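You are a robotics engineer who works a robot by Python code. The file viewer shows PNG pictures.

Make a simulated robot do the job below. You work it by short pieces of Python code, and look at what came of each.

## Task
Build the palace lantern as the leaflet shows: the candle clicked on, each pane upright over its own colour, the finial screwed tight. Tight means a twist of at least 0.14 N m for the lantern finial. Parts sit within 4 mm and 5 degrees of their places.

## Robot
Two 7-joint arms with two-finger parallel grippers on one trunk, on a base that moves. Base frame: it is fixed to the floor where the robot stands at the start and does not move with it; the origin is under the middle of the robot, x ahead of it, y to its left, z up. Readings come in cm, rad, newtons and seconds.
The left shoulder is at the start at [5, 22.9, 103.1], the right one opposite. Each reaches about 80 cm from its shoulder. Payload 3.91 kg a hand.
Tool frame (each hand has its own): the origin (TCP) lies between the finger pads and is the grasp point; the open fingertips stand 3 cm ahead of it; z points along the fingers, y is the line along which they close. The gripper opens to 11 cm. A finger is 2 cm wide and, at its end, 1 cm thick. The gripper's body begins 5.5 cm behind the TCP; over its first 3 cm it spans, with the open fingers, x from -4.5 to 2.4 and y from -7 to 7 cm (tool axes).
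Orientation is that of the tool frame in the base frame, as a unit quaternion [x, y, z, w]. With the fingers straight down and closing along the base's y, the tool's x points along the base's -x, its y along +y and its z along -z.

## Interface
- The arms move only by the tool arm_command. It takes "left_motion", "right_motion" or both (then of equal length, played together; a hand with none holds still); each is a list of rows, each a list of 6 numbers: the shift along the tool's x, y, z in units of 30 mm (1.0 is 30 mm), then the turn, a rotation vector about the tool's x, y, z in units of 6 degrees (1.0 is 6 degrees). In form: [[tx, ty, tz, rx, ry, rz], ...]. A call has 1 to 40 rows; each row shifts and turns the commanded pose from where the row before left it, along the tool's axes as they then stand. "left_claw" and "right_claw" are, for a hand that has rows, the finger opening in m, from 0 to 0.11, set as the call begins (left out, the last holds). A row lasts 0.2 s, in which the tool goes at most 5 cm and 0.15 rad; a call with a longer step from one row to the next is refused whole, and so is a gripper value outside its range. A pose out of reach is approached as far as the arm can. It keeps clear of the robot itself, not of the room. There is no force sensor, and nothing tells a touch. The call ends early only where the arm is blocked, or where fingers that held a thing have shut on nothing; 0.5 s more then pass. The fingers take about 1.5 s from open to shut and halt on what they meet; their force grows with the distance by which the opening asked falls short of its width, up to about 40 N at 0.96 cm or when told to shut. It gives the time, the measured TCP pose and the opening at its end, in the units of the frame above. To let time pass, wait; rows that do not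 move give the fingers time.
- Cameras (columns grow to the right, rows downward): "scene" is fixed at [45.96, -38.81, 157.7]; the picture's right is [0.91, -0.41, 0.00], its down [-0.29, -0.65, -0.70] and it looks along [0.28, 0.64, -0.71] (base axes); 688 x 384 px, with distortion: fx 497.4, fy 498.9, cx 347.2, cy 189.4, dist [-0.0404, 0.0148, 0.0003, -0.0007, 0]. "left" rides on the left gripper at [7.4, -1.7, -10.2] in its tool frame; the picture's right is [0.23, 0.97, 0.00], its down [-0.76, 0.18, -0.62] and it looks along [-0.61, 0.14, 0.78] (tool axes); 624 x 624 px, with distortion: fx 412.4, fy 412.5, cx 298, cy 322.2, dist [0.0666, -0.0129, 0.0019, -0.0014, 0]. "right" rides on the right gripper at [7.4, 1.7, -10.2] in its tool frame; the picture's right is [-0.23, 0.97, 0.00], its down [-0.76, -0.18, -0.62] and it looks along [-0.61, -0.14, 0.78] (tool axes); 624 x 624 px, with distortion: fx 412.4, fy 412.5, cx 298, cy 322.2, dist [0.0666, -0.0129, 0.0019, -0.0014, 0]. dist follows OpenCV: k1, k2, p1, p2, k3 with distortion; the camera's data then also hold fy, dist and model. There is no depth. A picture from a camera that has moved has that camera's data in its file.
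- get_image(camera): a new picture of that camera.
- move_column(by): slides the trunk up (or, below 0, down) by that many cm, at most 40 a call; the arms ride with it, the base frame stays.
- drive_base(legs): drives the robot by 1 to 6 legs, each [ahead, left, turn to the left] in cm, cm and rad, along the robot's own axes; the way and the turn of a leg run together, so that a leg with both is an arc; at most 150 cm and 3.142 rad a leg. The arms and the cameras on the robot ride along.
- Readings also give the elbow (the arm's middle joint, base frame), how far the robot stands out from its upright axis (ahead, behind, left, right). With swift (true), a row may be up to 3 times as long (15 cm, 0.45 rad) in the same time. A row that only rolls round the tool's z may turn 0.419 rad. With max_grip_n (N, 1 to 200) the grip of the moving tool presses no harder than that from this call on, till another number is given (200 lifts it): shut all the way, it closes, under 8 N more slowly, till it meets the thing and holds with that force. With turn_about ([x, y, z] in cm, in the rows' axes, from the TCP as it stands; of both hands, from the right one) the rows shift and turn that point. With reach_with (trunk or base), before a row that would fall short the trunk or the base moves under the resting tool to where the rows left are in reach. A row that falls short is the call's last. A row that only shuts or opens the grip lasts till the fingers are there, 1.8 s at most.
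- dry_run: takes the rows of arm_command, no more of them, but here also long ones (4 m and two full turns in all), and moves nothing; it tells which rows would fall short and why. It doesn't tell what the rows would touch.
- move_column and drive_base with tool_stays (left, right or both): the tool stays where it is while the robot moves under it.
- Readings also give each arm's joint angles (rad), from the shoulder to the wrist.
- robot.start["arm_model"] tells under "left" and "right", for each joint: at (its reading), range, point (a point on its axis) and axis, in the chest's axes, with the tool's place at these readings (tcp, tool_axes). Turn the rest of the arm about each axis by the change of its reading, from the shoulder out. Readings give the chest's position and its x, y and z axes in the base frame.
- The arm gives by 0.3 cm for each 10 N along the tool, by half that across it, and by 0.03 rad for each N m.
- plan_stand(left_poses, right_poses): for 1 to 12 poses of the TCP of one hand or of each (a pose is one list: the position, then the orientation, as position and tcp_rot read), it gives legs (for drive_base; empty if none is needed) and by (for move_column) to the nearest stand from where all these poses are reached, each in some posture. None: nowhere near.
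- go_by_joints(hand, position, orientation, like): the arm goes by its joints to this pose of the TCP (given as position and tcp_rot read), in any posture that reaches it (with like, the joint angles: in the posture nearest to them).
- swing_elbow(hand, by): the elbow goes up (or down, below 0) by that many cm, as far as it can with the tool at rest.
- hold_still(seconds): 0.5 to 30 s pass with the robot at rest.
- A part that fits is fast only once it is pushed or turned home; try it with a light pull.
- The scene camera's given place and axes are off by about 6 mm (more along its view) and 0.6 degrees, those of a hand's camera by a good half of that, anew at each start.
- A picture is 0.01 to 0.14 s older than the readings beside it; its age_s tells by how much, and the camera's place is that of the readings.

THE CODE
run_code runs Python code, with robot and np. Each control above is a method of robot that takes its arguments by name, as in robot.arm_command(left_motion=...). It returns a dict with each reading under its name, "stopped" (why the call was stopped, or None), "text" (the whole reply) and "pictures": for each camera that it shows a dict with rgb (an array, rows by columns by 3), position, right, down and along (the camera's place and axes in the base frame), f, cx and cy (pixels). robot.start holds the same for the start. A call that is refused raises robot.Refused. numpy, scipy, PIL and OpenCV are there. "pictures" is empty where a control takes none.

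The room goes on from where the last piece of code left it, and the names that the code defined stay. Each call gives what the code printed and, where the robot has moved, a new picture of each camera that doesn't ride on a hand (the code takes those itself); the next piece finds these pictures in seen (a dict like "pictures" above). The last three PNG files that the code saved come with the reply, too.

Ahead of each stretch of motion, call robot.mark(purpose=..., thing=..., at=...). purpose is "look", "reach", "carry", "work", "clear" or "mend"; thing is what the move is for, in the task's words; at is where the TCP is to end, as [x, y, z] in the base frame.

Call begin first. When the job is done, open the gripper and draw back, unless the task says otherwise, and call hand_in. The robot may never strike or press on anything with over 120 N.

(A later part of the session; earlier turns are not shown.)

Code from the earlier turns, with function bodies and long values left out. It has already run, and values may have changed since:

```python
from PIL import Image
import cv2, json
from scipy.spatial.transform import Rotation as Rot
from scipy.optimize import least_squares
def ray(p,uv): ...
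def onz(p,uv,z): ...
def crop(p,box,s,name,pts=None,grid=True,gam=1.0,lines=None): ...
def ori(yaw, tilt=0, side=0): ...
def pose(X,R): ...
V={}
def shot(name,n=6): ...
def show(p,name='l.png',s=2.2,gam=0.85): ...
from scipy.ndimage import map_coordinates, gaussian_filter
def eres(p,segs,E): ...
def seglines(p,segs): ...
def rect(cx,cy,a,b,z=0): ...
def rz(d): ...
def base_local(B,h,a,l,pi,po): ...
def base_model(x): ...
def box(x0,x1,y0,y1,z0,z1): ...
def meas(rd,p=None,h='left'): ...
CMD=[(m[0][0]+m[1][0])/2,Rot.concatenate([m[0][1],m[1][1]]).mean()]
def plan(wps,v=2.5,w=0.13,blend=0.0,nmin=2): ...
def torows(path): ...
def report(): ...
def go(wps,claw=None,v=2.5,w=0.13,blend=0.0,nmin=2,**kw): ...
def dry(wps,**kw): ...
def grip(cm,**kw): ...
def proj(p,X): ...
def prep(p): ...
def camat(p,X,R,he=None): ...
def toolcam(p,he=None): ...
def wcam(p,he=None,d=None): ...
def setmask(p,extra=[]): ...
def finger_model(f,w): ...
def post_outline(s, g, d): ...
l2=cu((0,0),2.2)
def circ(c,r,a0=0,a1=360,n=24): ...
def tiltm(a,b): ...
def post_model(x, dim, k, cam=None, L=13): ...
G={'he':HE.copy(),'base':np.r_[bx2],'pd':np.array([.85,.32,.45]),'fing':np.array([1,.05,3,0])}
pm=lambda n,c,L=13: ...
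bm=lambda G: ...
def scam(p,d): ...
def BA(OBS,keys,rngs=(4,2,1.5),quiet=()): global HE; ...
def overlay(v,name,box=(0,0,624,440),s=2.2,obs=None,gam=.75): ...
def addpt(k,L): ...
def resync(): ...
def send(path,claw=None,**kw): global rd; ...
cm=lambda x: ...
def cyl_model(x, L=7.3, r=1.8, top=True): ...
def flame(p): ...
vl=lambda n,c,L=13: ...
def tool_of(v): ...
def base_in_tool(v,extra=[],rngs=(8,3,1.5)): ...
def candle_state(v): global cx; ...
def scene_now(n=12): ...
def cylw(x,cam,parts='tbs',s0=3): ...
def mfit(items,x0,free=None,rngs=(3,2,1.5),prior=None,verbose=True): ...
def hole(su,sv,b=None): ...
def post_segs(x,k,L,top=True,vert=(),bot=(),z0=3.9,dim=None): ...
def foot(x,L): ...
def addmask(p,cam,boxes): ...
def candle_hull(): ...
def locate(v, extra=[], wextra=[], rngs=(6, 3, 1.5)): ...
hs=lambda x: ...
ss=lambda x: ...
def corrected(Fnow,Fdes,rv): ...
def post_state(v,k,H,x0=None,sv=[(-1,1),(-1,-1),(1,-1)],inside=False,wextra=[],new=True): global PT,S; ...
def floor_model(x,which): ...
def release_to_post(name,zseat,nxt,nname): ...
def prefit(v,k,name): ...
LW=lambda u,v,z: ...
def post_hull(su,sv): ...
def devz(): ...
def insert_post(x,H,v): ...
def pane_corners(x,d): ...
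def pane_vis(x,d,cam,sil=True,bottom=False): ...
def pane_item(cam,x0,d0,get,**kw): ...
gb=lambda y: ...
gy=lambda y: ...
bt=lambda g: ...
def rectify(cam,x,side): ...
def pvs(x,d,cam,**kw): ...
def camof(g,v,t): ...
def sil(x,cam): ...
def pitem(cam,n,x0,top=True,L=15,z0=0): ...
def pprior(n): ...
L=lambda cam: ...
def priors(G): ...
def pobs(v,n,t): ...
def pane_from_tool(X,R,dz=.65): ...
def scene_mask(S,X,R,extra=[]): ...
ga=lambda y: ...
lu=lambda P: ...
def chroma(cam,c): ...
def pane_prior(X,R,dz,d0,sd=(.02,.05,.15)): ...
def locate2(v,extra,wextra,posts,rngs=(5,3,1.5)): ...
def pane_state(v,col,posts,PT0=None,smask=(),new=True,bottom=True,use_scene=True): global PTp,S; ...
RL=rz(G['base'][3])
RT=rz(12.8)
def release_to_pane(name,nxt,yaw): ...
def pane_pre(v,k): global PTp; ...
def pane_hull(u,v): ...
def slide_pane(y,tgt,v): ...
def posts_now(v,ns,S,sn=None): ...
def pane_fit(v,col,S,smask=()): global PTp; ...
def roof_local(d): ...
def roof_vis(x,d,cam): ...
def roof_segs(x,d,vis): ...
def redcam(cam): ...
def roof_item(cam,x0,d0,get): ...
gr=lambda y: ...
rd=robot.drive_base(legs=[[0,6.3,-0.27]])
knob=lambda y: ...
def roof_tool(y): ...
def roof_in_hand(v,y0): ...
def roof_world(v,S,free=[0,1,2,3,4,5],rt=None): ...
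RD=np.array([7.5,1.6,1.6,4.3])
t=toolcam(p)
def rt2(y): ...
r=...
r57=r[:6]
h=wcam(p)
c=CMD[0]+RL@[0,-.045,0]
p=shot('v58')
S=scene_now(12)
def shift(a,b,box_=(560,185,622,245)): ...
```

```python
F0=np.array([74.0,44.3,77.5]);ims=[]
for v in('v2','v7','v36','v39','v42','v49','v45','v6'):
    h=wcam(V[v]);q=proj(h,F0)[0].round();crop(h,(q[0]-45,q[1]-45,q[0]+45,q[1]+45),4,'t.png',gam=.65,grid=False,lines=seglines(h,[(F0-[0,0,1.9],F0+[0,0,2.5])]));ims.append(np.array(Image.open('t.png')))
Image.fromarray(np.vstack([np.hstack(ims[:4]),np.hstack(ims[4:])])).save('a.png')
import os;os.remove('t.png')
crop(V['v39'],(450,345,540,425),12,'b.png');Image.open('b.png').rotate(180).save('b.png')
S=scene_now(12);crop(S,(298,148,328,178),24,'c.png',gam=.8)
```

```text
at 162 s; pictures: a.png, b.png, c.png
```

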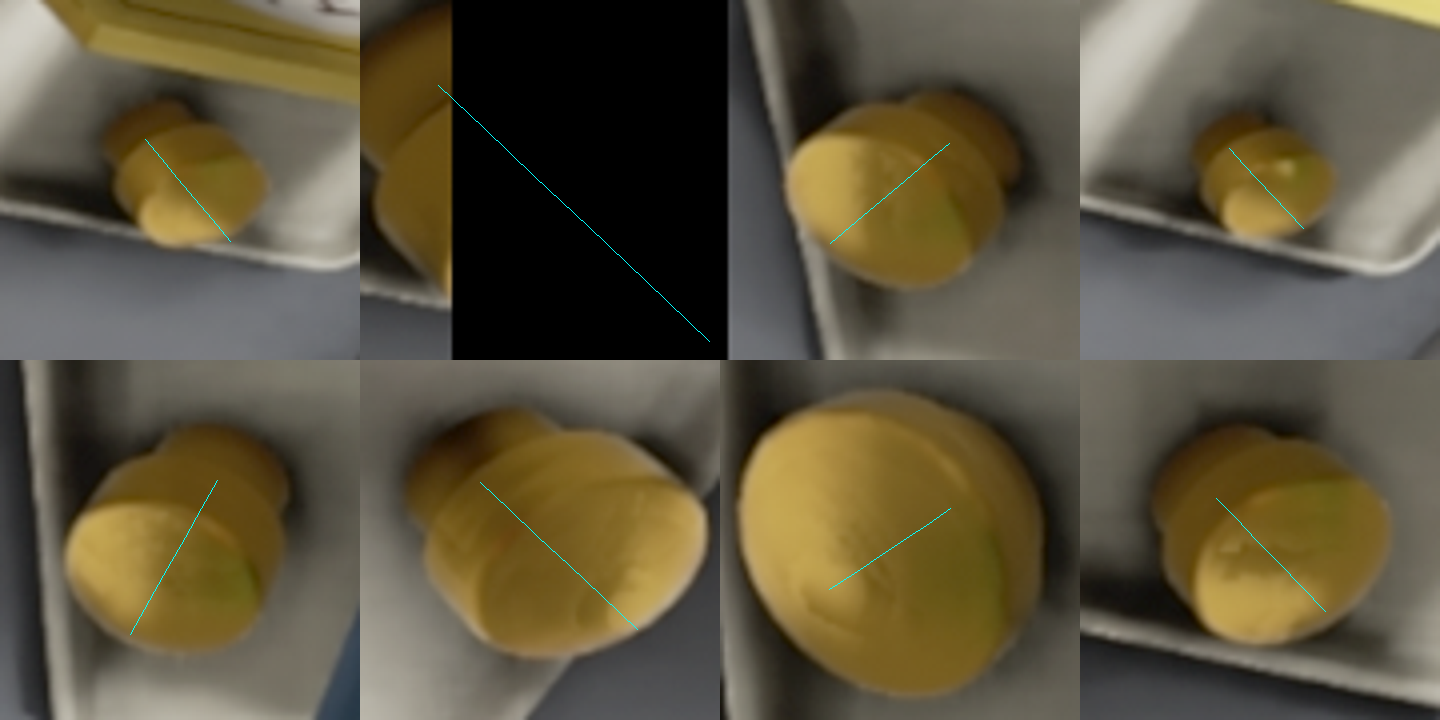

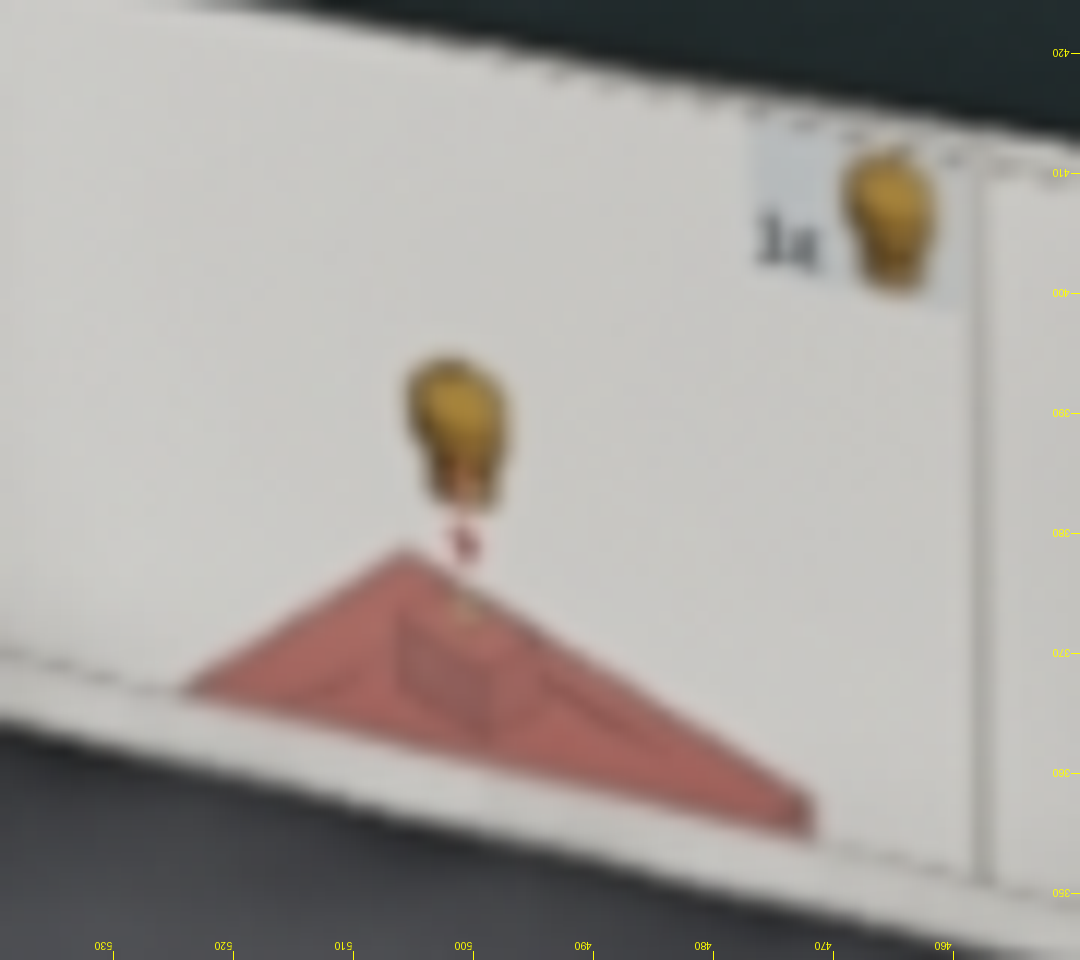

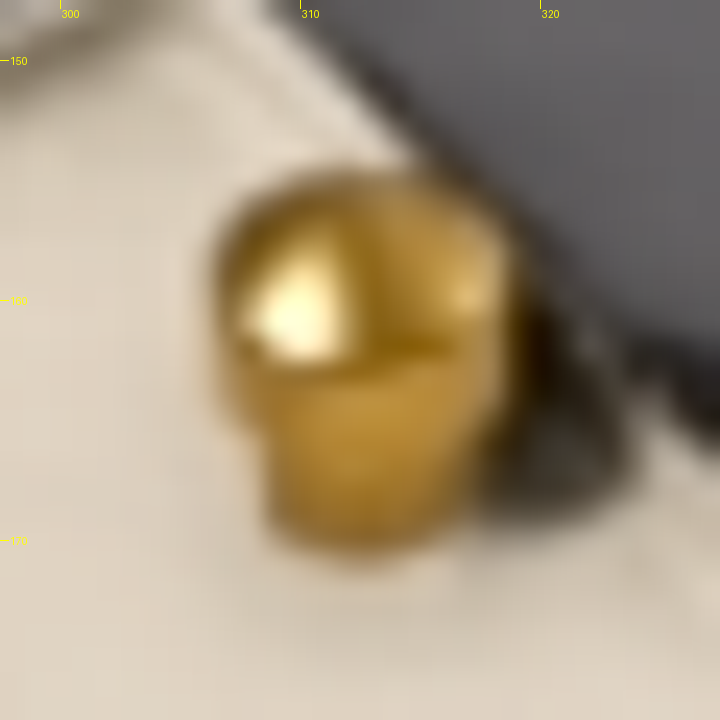

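```python
robot.mark(purpose='clear',thing='roof',at=[72.65,2.33,106.0])
c2=np.r_[c[:2],100.5];send([(c2,CMD[1])]*3,claw=5)
robot.mark(purpose='reach',thing='finial',at=[74.0,44.3,80.0])
wp=[([c[0],c[1],106.3],None),([73,14,105],ori(30)),([73.9,42,93],ori(100)),([74.0,44.3,87],ori(102.7))]
dry(wp+[([74,44.3,79.8],None)],v=3)
go(wp,v=3,blend=.9)
p=shot('v61');show(p);setmask(p);print(rd['left_elbow'],rd['left joints allow a turn about the tool\'s z of'])
def goldcam(cam):
    q=dict(cam);g=cam['g'];r=(g[0]-g[2])/(g[0]+g[2]+15)*200;q['g']=np.stack([r,0*r,0*r]);return q
def gold_contour(cam,c,R=60):
    g=goldcam(cam)['g'][0];q=proj(cam,c)[0].round().astype(int);x0,y0=max(q[0]-R,0),max(q[1]-R,0);a=cv2.resize(g[y0:q[1]+R,x0:q[0]+R],None,fx=4,fy=4,interpolation=cv2.INTER_CUBIC)
    cs,_=cv2.findContours((a>58).astype(np.uint8),cv2.RETR_EXTERNAL,cv2.CHAIN_APPROX_NONE);k=max(cs,key=cv2.contourArea)[::8,0];return (k+.5)/4-.5+[x0,y0]
def lathe_res(cam,pts,b,ax,prof):
    zs=np.unique(np.r_[np.linspace(prof[0,0],prof[-1,0],30),prof[:,0]]);rs=np.interp(zs,prof[:,0],prof[:,1]);d=ray(cam,pts);o=cam['position']-b
    t=(zs[None]-o@ax)/(d@ax)[:,None];P=o+t[...,None]*d[:,None]-zs[None,:,None]*ax
    return (np.linalg.norm(P,axis=2)-rs).min(1)
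FP=lambda y:np.array([[0,y[0]],[y[1],y[0]],[y[2],y[3]],[y[4],y[3]],[y[5],.4]])
fc=[(wcam(V[v]),gold_contour(wcam(V[v]),F0)) for v in('v36','v39','v42','v49','v45','v6','v3','v61')]
s=least_squares(lambda y:np.concatenate([lathe_res(cm_,pt,np.r_[y[:2],y[8]],np.array([0,0,1.]),FP(y[2:8])) for cm_,pt in fc]+[[(y[3]-1.6)*.05,(y[7]-4.2)*.05]]),[74,44.3,1.1,1.6,2.1,1.5,3.1,4.2,75.6],loss='soft_l1',f_scale=.05);FY=s.x;print(FY,np.median(np.abs(s.fun)))
```

```text
t 162.7 stop None cmd [ 72.62   2.27 100.5 ] w 5.03 q [0.276, 2.272, -0.122, 2.093, 2.258, -1.417, 1.375] chest z 103.13
   dev cm [ 0.03 -0.01 -0.01] [0.08 0.02 0.02] [ 0.03 -0.   -0.09]  mrad [ 0.3 -2.   0.2] [ 1.8 -1.4  0.3] [ 0.2 -1.8 -0.4]
every row is in reach
t 167.2 stop None cmd [74.  44.3 87. ] w 5.03 q [1.239, 2.429, -1.532, 1.55, 1.831, -1.398, 1.696] chest z 103.15
   dev cm [-0.13  0.15 -0.14] [-0.08 -0.04 -0.11] [-0.07 -0.04 -0.19]  mrad [-1.2 -1.6  3.7] [-3.4 -1.7  4.9] [-3.5 -1.5  2.2]
[44.56, 39.53, 110.94] [4.712, -1.745]
[73.918 44.333  1.144  1.6    1.671  1.54   3.09   4.298 75.329] 0.06677271563889753
at 167 s; pictures: scene, l.png
```

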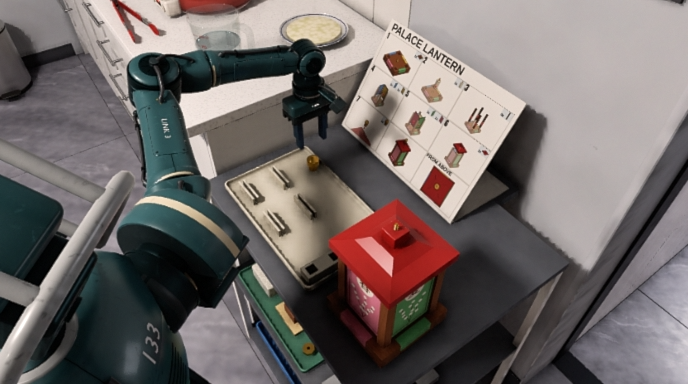

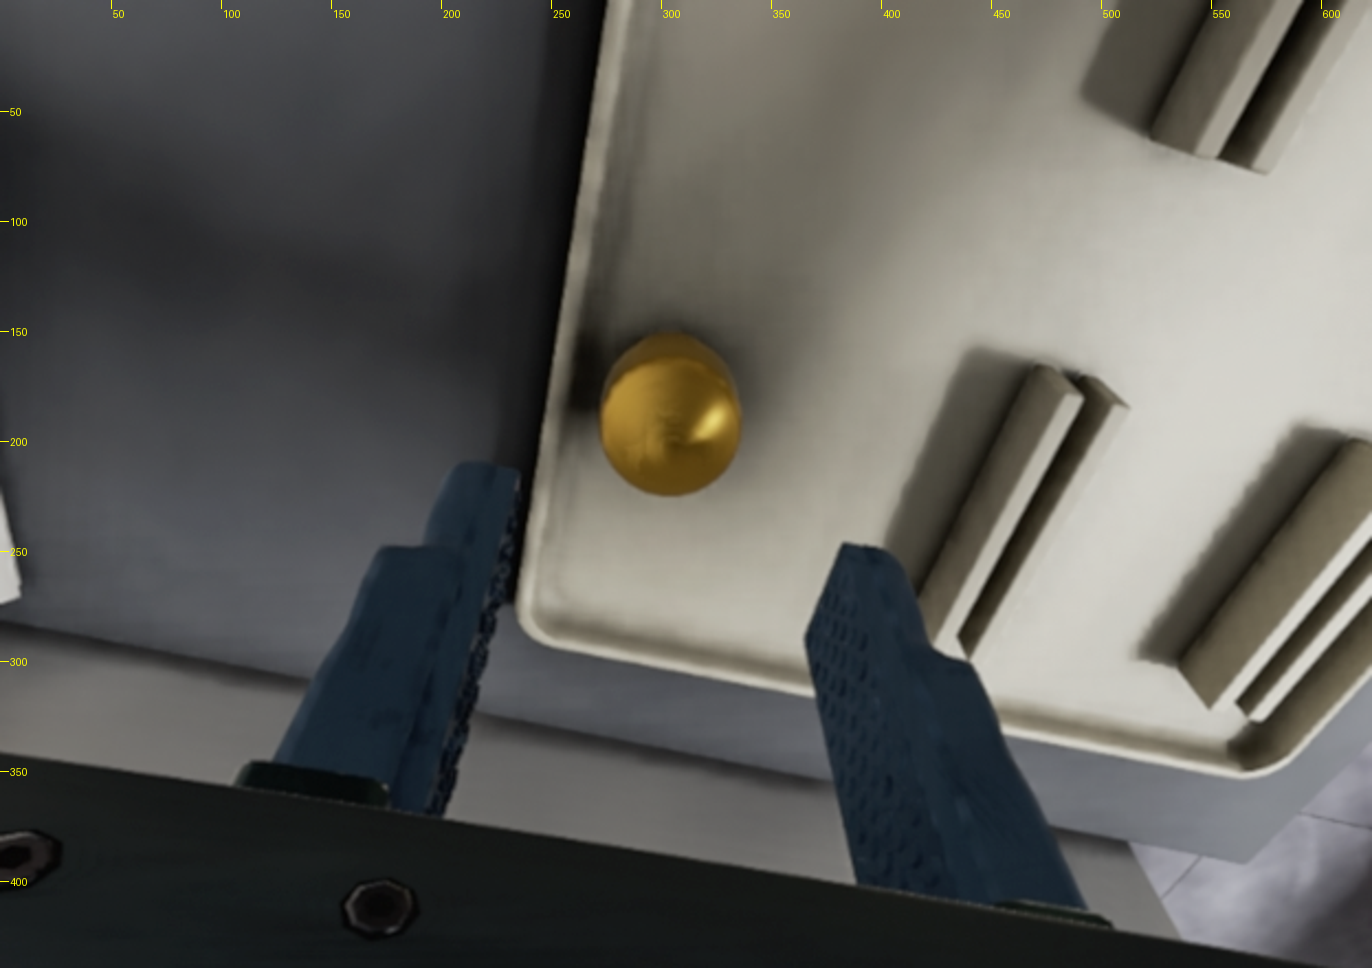

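```python
def refine(cam,pts,c):
    # snap contour points to the strongest colour edge nearby
    n=np.roll(pts,-2,0)-np.roll(pts,2,0);n=np.c_[n[:,1],-n[:,0]];n/=np.linalg.norm(n,axis=1)[:,None]+1e-9;offs=np.arange(-3,3.01,.25);g=cam['g'];ch=g[0]-g[2];out=[]
    for q,nn_ in zip(pts,n):
        P=q+offs[:,None]*nn_;f=lambda P:map_coordinates(ch,[P[:,1],P[:,0]],order=1);d=np.abs(f(P+.7*nn_)-f(P-.7*nn_));w=np.clip(d-.6*d.max(),0,None);out.append(q+nn_*(w@offs/w.sum()))
    return np.array(out)
fc2=[(cm_,refine(cm_,pt,F0)) for cm_,pt in fc]
s=least_squares(lambda y:np.concatenate([lathe_res(cm_,pt,np.r_[y[:2],y[8]],np.array([0,0,1.]),FP(y[2:8])) for cm_,pt in fc2]+[[(y[3]-1.4)*.05,(y[7]-4.1)*.05]]),[73.92,44.33,1.1,1.3,1.7,1.5,2.9,4.1,75.6],loss='cauchy',f_scale=.05);FY=s.x;print(FY,np.median(np.abs(s.fun)))
ims=[]
for h,pt in fc2:
    q=proj(h,F0)[0].round();crop(h,(q[0]-50,q[1]-50,q[0]+50,q[1]+50),3.6,'a.png',gam=.65,grid=False,lines=seglines(h,np.concatenate([circ([FY[0],FY[1],FY[8]+z],r) for z,r in FP(FY[2:8])[[0,2,3,4]]])));ims.append(np.array(Image.open('a.png')))
Image.fromarray(np.vstack([np.hstack(ims[:4]),np.hstack(ims[4:])])).save('a.png')
for z in(75.8,76.2,76.6,77):
    print(z,[(((onz(wcam(V[v]),q,z)[0]-F0)@RT)[:2]).round(2) for v,q in(('v61',l2(562,390)),('v3',l2(960,450)),('v7',l2(1000,652)),('v45',l2(197,330)))])
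```

```text
[73.915 44.311  1.135  1.4    1.409  1.467  2.842  4.039 75.636] 0.05615893309903375
75.8 [array([2.32, 0.65]), array([ 2.32, -3.  ]), array([ 1.25, -8.1 ]), array([2.77, 3.28])]
76.2 [array([2.31, 0.51]), array([ 2.19, -3.17]), array([ 1.02, -8.34]), array([2.6 , 3.12])]
76.6 [array([2.3 , 0.36]), array([ 2.06, -3.34]), array([ 0.78, -8.58]), array([2.44, 2.97])]
77 [array([2.29, 0.21]), array([ 1.92, -3.51]), array([ 0.55, -8.82]), array([2.28, 2.81])]
at 167 s; pictures: a.png
```

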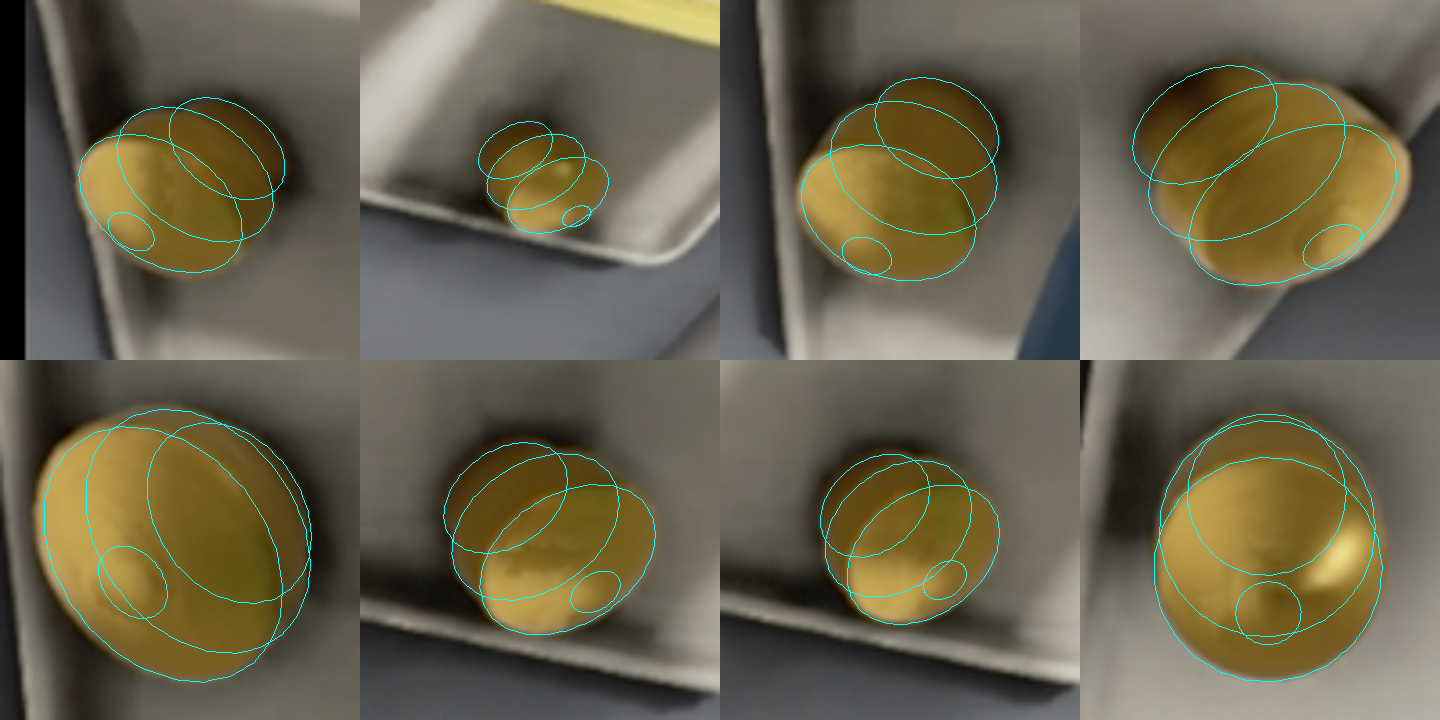

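```python
rim=lambda y,a,b:np.array([[F0*[1,1,0]+RT@[y[0]+y[2]*a,a,y[1]],F0*[1,1,0]+RT@[y[0]+y[2]*b,b,y[1]]]])
for v,q in(('v61',l2(553,385)),('v45',l2(194,330)),('v42',l2(208,500)),('v7',l2(1050,680)),('v33',l2(1100,540)),('v49',l2(1170,752))):
    print(v,[((onz(wcam(V[v]),q,z)[0]-F0)@RT)[0].round(2) for z in(75.8,76.2,76.6,77)])
# stud on the seated roof
t=toolcam(V['v58']);X,R=tool_of('v58');crop(t,(280,265,330,330),16,'a.png',lines=seglines(t,np.concatenate([circ([r57[0],r57[1],r57[2]-RD[3]-z],.3) for z in(0,1.2)])))
print('knob top z',X[2]-r57[2]+RD[3])
```

```text
v61 [np.float64(2.54), np.float64(2.53), np.float64(2.51), np.float64(2.5)]
v45 [np.float64(2.84), np.float64(2.67), np.float64(2.51), np.float64(2.35)]
v42 [np.float64(2.9), np.float64(2.74), np.float64(2.58), np.float64(2.41)]
v7 [np.float64(1.71), np.float64(1.47), np.float64(1.22), np.float64(0.98)]
v33 [np.float64(3.3), np.float64(3.14), np.float64(2.98), np.float64(2.81)]
v49 [np.float64(3.43), np.float64(3.07), np.float64(2.7), np.float64(2.33)]
knob top z 99.61060362152985
at 167 s; pictures: a.png
```

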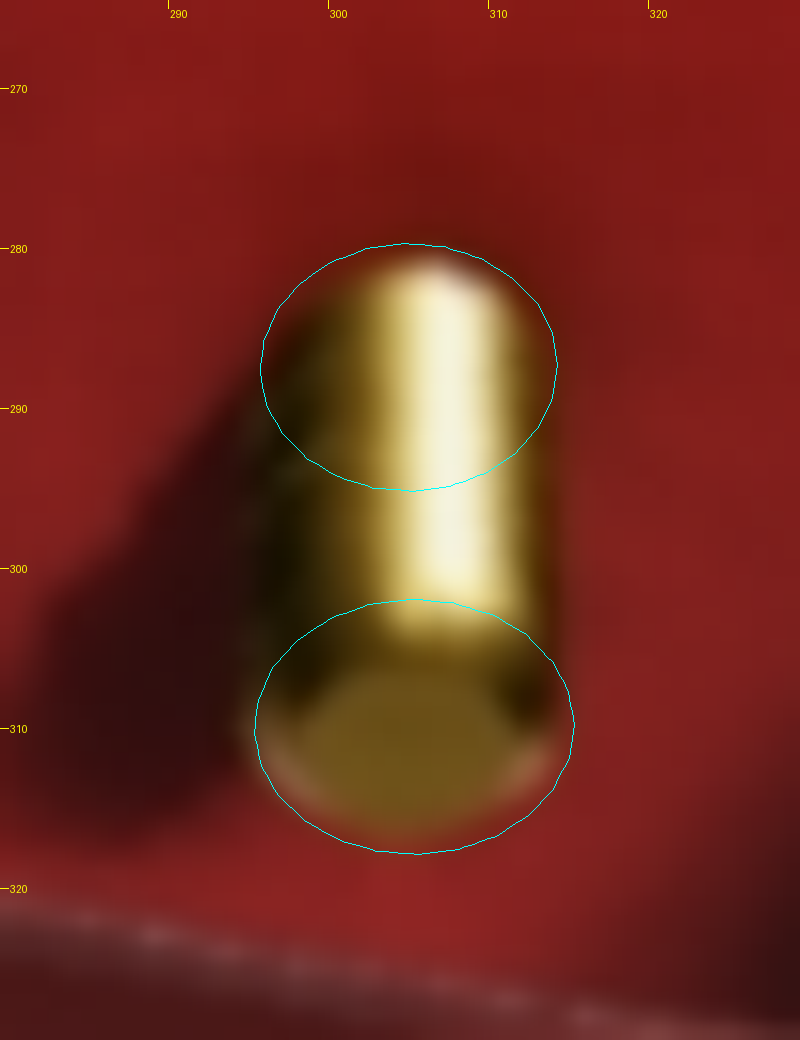

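```python
go([([74.0,44.29,80.13],None)],v=2.3)
p=shot('v62');setmask(p);X,R=tool_of('v62')
PROF=FP(FY[2:8])
def fin_tool(v,y0,free=[0,1,2],show_=True):
    t=toolcam(V[v]);pt=gold_contour(t,[y0[0],y0[1],y0[2]-2.3],R=75);pt=refine(t,pt,None);y=np.array(y0,float)
    def f(z):
        y[free]=z;ax=np.array([y[3],y[4],-1]);return np.r_[lathe_res(t,pt,y[:3],ax/np.linalg.norm(ax),PROF+[0,y[5]]),y[3:5]*1.]
    s=least_squares(f,y[free],loss='cauchy',f_scale=.04);f(s.x);print(v,'finial foot in tool',y,np.median(np.abs(s.fun)).round(3))
    crop(t,(240,185,370,325),7,'a.png',gam=.65,pts=pt,lines=seglines(t,np.concatenate([circ(y[:3]+np.array([y[3],y[4],-1])*z,r+y[5]) for z,r in PROF[[0,2,3,4]]])));return y
e=R.T@(np.r_[FY[:2],FY[8]]-X);print('expected',e)
f62=fin_tool('v62',[*e,0,0,0],[0,1,5])
if abs(f62[0])<.2 and abs(f62[1])<.3:
    grip(0,max_grip_n=16)
    shot('v63');f63=fin_tool('v63',f62,[0,1])
    T=LW(0,0,104.2);robot.mark(purpose='carry',thing='finial',at=T.round(2).tolist())
    go([(CMD[0]+[0,0,3],None)],v=1.0)
    p=shot('v64');f64=fin_tool('v64',f63,[0,1])
show(p)
```

```text
t 168.6 stop None cmd [74.   44.29 80.13] w 5.03 q [1.314, 2.381, -1.726, 1.545, 1.777, -1.246, 1.709] chest z 103.15
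   dev cm [-0.04  0.02 -0.11] [-0.01 -0.02 -0.08] [-0.03 -0.04 -0.06]  mrad [-1.2 -1.6  3.7] [-4.4 -0.2  4.2] [-1.8 -1.9  2.9]
expected [-0.058  0.053  4.41 ]
v62 finial foot in tool [-0.02   0.067  4.41   0.     0.     0.009] 0.018
t 169.9 stop None cmd [74.   44.29 80.13] w 2.9 q [1.314, 2.381, -1.726, 1.545, 1.777, -1.246, 1.709] chest z 103.15
   dev cm [-0.05  0.03 -0.1 ] [-0.01 -0.01 -0.07] [-0.03 -0.03 -0.06]  mrad [-1.2 -1.6  3.7] [-4.2 -0.6  4.4] [-1.8 -1.9  2.9]
v63 finial foot in tool [-0.009 -0.007  4.41   0.     0.     0.009] 0.026
t 171.2 stop None cmd [74.   44.29 83.13] w 2.91 q [1.274, 2.405, -1.639, 1.553, 1.805, -1.309, 1.703] chest z 103.15
   dev cm [-0.05  0.06 -0.11] [ 0.    0.01 -0.08] [-0.04 -0.03 -0.06]  mrad [-4.1 -1.9  2.2] [-4.  -2.9  3.9] [-3.  -2.1  3. ]
v64 finial foot in tool [ 0.003 -0.011  4.41   0.     0.     0.009] 0.033
at 171 s; pictures: scene, a.png, l.png
```

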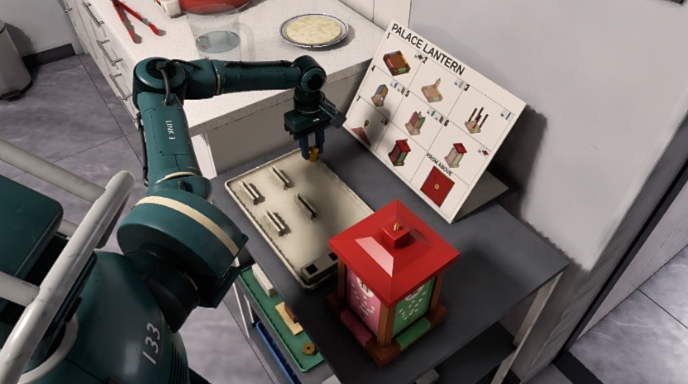

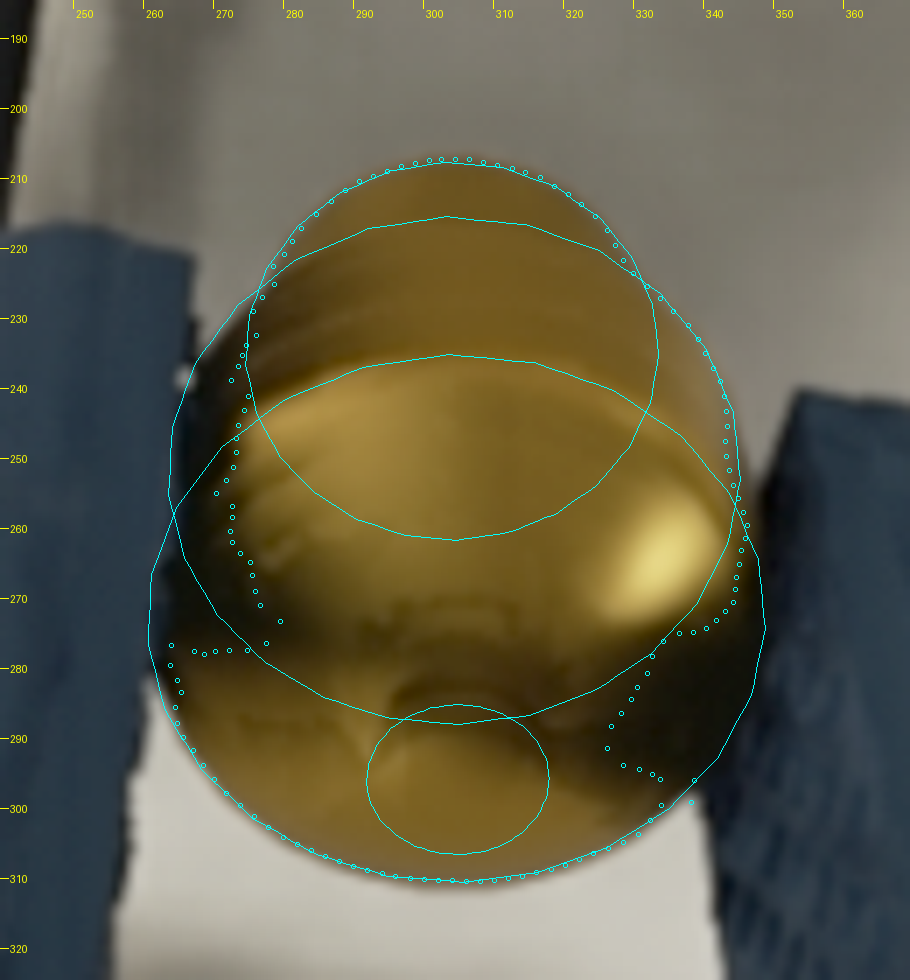

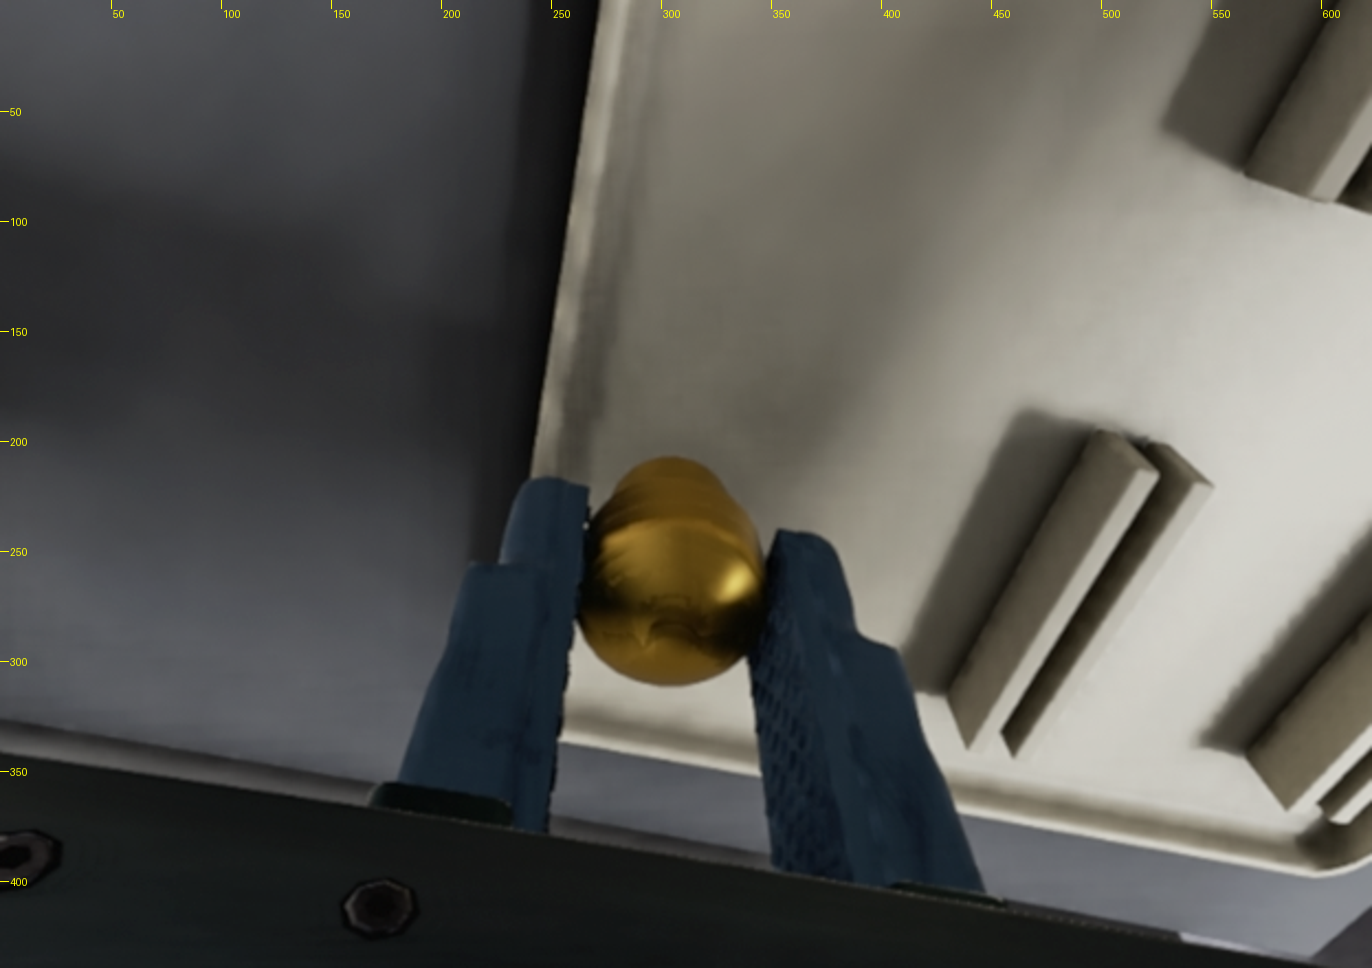

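```python
S3=scene_now(12);RS=np.r_[LW(0,0,95.27),14.72,0,0]
y=mfit([roof_item(S3,RS,RD,gr)],np.r_[RS,RD],free=[0,1,3,6],rngs=(2,1.5));print(lu(y[:3]))
wp=[([73.9,40,92],None),(LW(1.5,6,107.5),ori(95)),(LW(0,0,107.5),None),(LW(0,0,106.0),None)]
dry(wp,v=2.4)
go(wp,v=2.4,blend=.8)
def roof_rel(v):
    global RS
    p=V[v];setmask(p,[box(-1.7,1.7,-1.7,1.7,0,4.6)]);h=wcam(p);X,R=tool_of(v)
    y=mfit([(h,lambda y:roof_segs(y,RD,[0]*4))],RS,free=[0,1,2,3],rngs=(12,5,2,1.5),verbose=False)
    f=X+R@[0,0,4.41]-y[:3]-[0,0,RD[3]];yw=np.degrees(np.arctan2(-R[1,0],-R[0,0]))
    print(v,'roof',lu(y[:3])[0],round(y[3],2),'| foot - knob top',f,'tool yaw',round(yw,2));return y,f
p=shot('v65');y,f=roof_rel('v65');h=wcam(p)
crop(h,(0,0,624,440),2.2,'l.png',gam=.8,lines=seglines(h,np.r_[roof_segs(y,RD,[0]*4),knob(np.r_[y,RD])]))
S=scene_now(12);crop(S,(365,180,425,255),12,'a.png',gam=.7)
```

```text
mfit [72.7    2.307 95.27  14.733  0.     0.     7.491  1.6    1.6    4.335] sd [0.018 0.017 0.206 0.012] [(104, 0.07)]
[[ 0.04  -0.033  0.663]]
every row is in reach
t 176.5 stop None cmd [ 72.65   2.33 106.  ] w 2.91 q [0.281, 2.297, -0.002, 1.972, 2.339, -1.574, 2.752] chest z 103.09
   dev cm [ 0.06 -0.02  0.02] [ 0.05 -0.21  0.09] [-0.03 -0.13 -0.04]  mrad [-2.7 -2.9 -1. ] [-1.8 -1.  -1.2] [-1.5 -1.1  0.5]
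v65 roof [ 0.081 -1.305  0.707] 14.54 | foot - knob top [-0.372  1.101  1.975] tool yaw 94.96
at 176 s; pictures: scene, l.png, a.png
```

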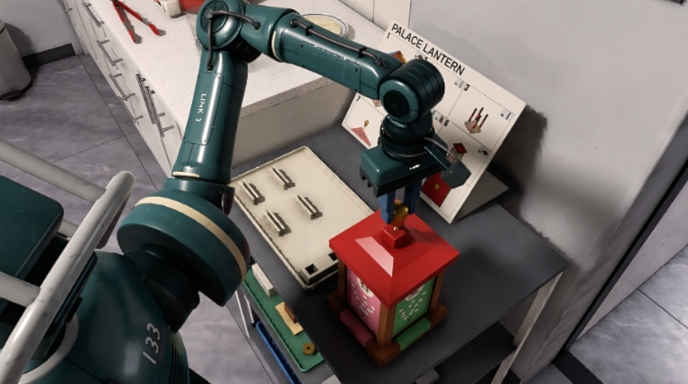

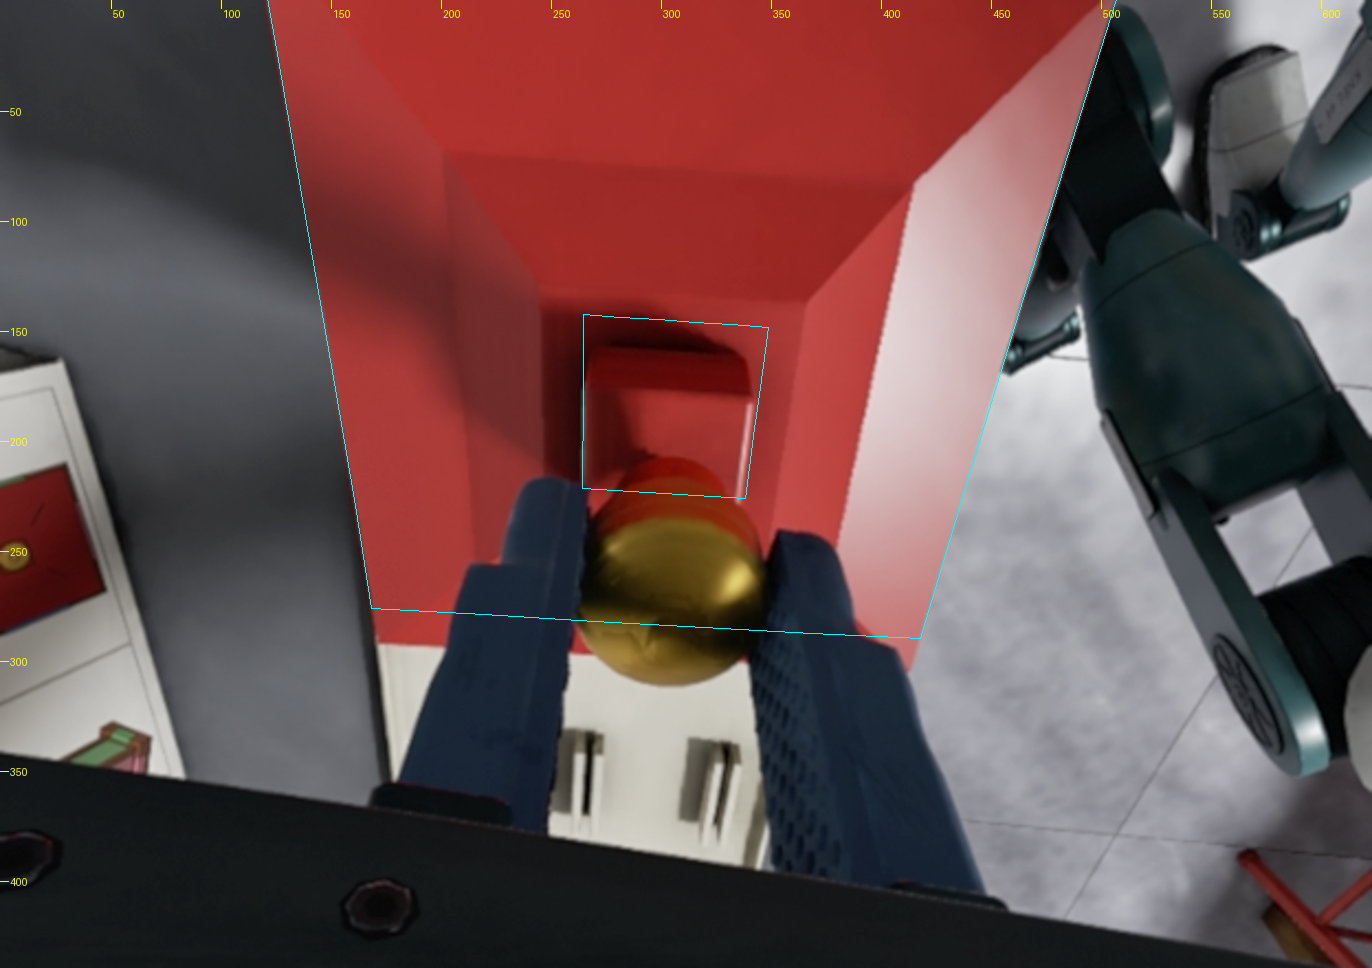

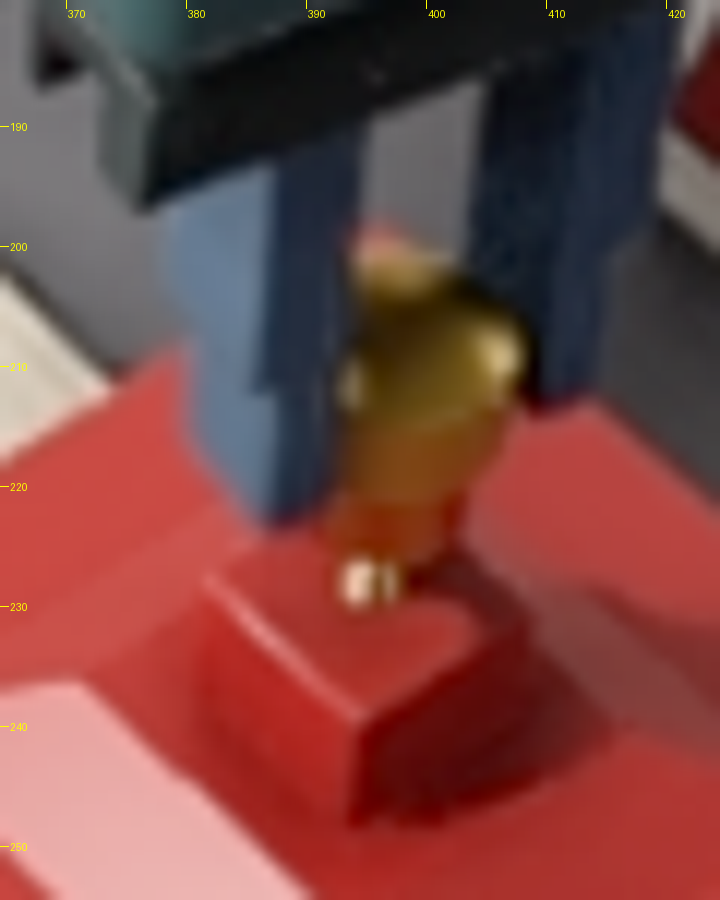

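```python
t=toolcam(V['v57']);M57=roof_tool(r57)[2]
def ring_from(pa,pb):
    return least_squares(lambda y:(proj(t,np.array([[-y[0],-y[0],y[1]],[-y[0],y[0],y[1]]])@M57.T+r57[:3])-[pa,pb]).ravel(),[4,1]).x
K1=ring_from(l2(427,158),l2(1031,316));K2=ring_from(l2(537,362),l2(878,442));print(K1,K2)
def roof_all(y):
    Sg=[]
    for a,z in((7.5,0),K1,K2):
        for A,B_ in rect(0,0,a,a,z):
            n=10 if a>7 else 3;Sg+=[(A+(B_-A)*i/n,A+(B_-A)*(i+1)/n) for i in range(n)]
    return np.array(Sg)@(tiltm(y[4],y[5])@rz(y[3])).T+y[:3]
def roof_rel(v,draw=True):
    p=V[v];setmask(p,[box(-1.5,1.5,-1.5,1.5,0,4.4)]);p['mask']=cv2.erode(p['mask'].astype(np.uint8),np.ones((5,5),np.uint8))>0;h=wcam(p);X,R=tool_of(v)
    y=mfit([(h,roof_all)],RS,free=[0,1,2,3],rngs=(7,4,2,1.5),verbose=False)
    f=X+R@[0,0,4.41]-y[:3]-[0,0,RD[3]];yw=np.degrees(np.arctan2(-R[1,0],-R[0,0]))
    print(v,'roof',lu(y[:3])[0],round(y[3],2),'| foot - knob top',f,'tool yaw',round(yw,2))
    if draw:crop(h,(0,0,624,440),2.0,'l.png',gam=.8,lines=seglines(h,np.r_[roof_all(y),knob(np.r_[y,RD])]))
    return y,f
y,f=roof_rel('v65')
```

```text
[4.498 0.83 ] [2.6   2.057]
v65 roof [ 0.085 -0.126  0.695] 14.57 | foot - knob top [-0.077 -0.041  1.986] tool yaw 94.96
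at 176 s; pictures: l.png
```

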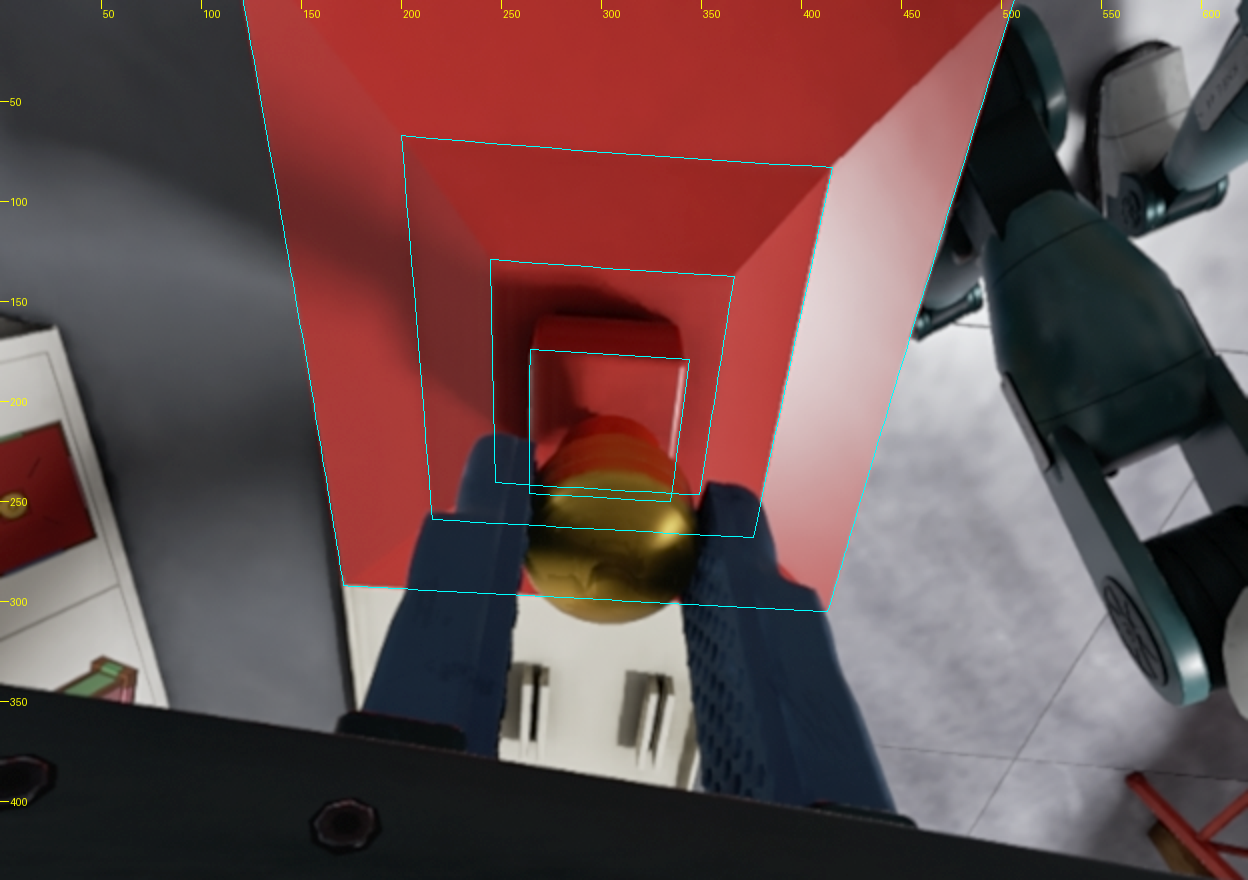

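```python
c=CMD[0]+[.065,.035,0]
go([(c-[0,0,.5],None),(c-[0,0,1.2],None)],v=.3)
shot('v66');y,f=roof_rel('v66');print(rd['left joints allow a turn about the tool\'s z of'])
```

```text
t 178.0 stop None cmd [ 72.72   2.36 104.8 ] w 2.91 q [0.286, 2.283, -0.026, 1.998, 2.316, -1.548, 2.759] chest z 103.09
   dev cm [ 0.02  0.06 -0.06] [0.05 0.07 0.01] [ 0.02 -0.07  0.  ]  mrad [-2.7 -2.9 -1. ] [-1.9  0.1  0.9] [-1.4 -3.2 -0.3]
v66 roof [ 0.109 -0.025  0.665] 14.61 | foot - knob top [-0.006  0.048  0.77 ] tool yaw 95.0
[5.934, -0.349]
at 178 s; pictures: scene, l.png
```

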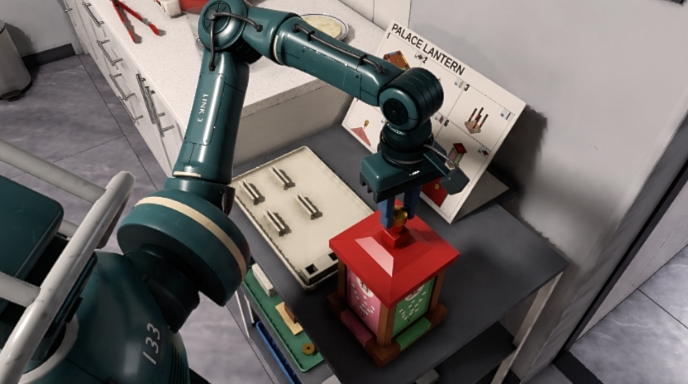

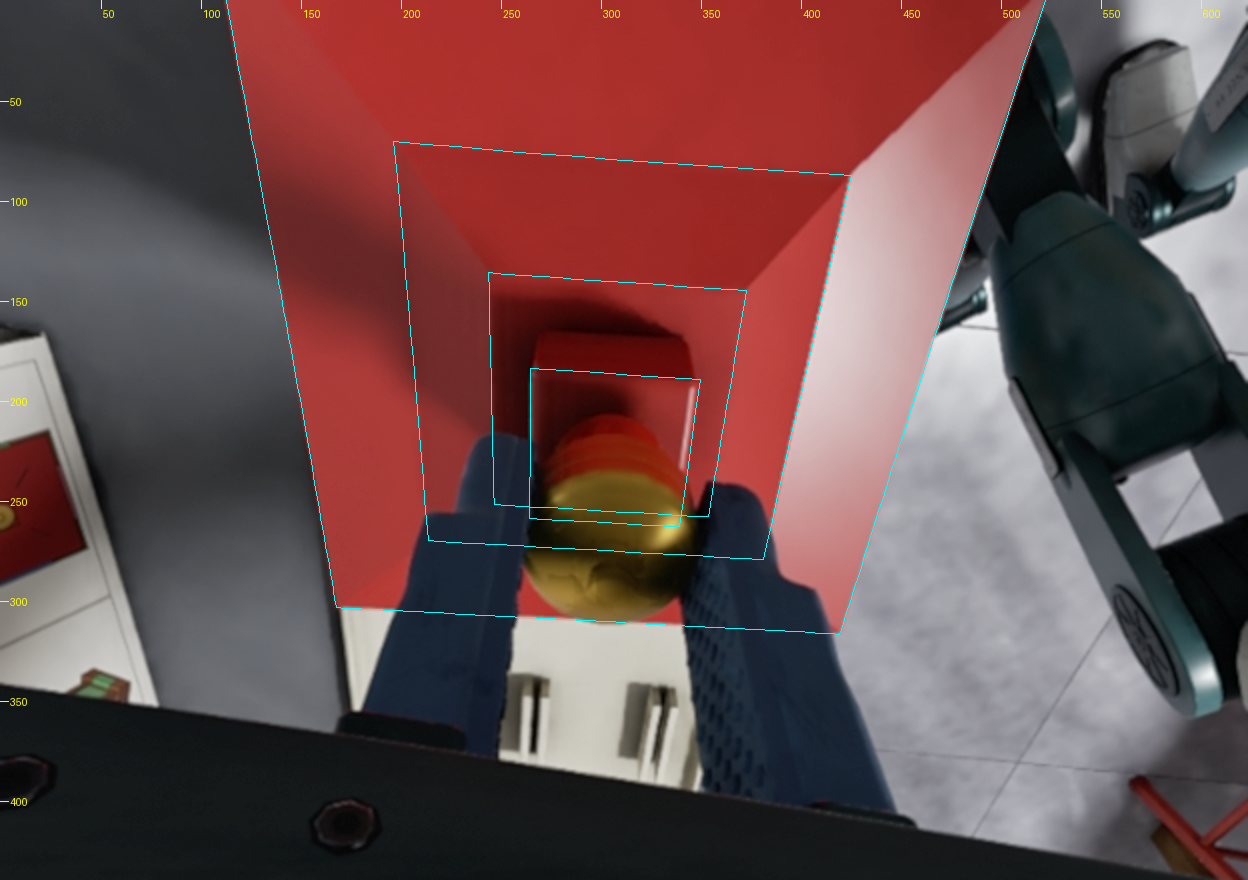

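```python
go([(CMD[0]+[0,-.02,-.55],None)],v=.2)
shot('v67');y,f=roof_rel('v67')
def fin_edge(v):
    # row of the finial's far outline: shows whether it slid in the grip
    a=V[v]['rgb'][295:325,297:312].astype(float).mean(1);g=np.abs(np.diff(a[:,0]-a[:,1]));k=g.argmax();w=g[max(k-2,0):k+3];return round(295.5+w@np.arange(max(k-2,0),k+3)[:len(w)]/w.sum(),2)
print(fin_edge('v67'))
```

```text
t 179.3 stop None cmd [ 72.72   2.34 104.25] w 2.91 q [0.29, 2.278, -0.035, 2.005, 2.311, -1.543, 2.761] chest z 103.12
   dev cm [-0.01  0.11  0.36] [0.01 0.06 0.36] [-0.15 -0.04  0.31]  mrad [-4.1 -4.4 -1. ] [-5.3 -3.9  1.4] [-1.7 -1.9  0.5]
v67 roof [ 0.063 -0.003  0.672] 14.66 | foot - knob top [-0.023  0.03   0.572] tool yaw 95.03
313.58
at 179 s; pictures: scene, l.png
```

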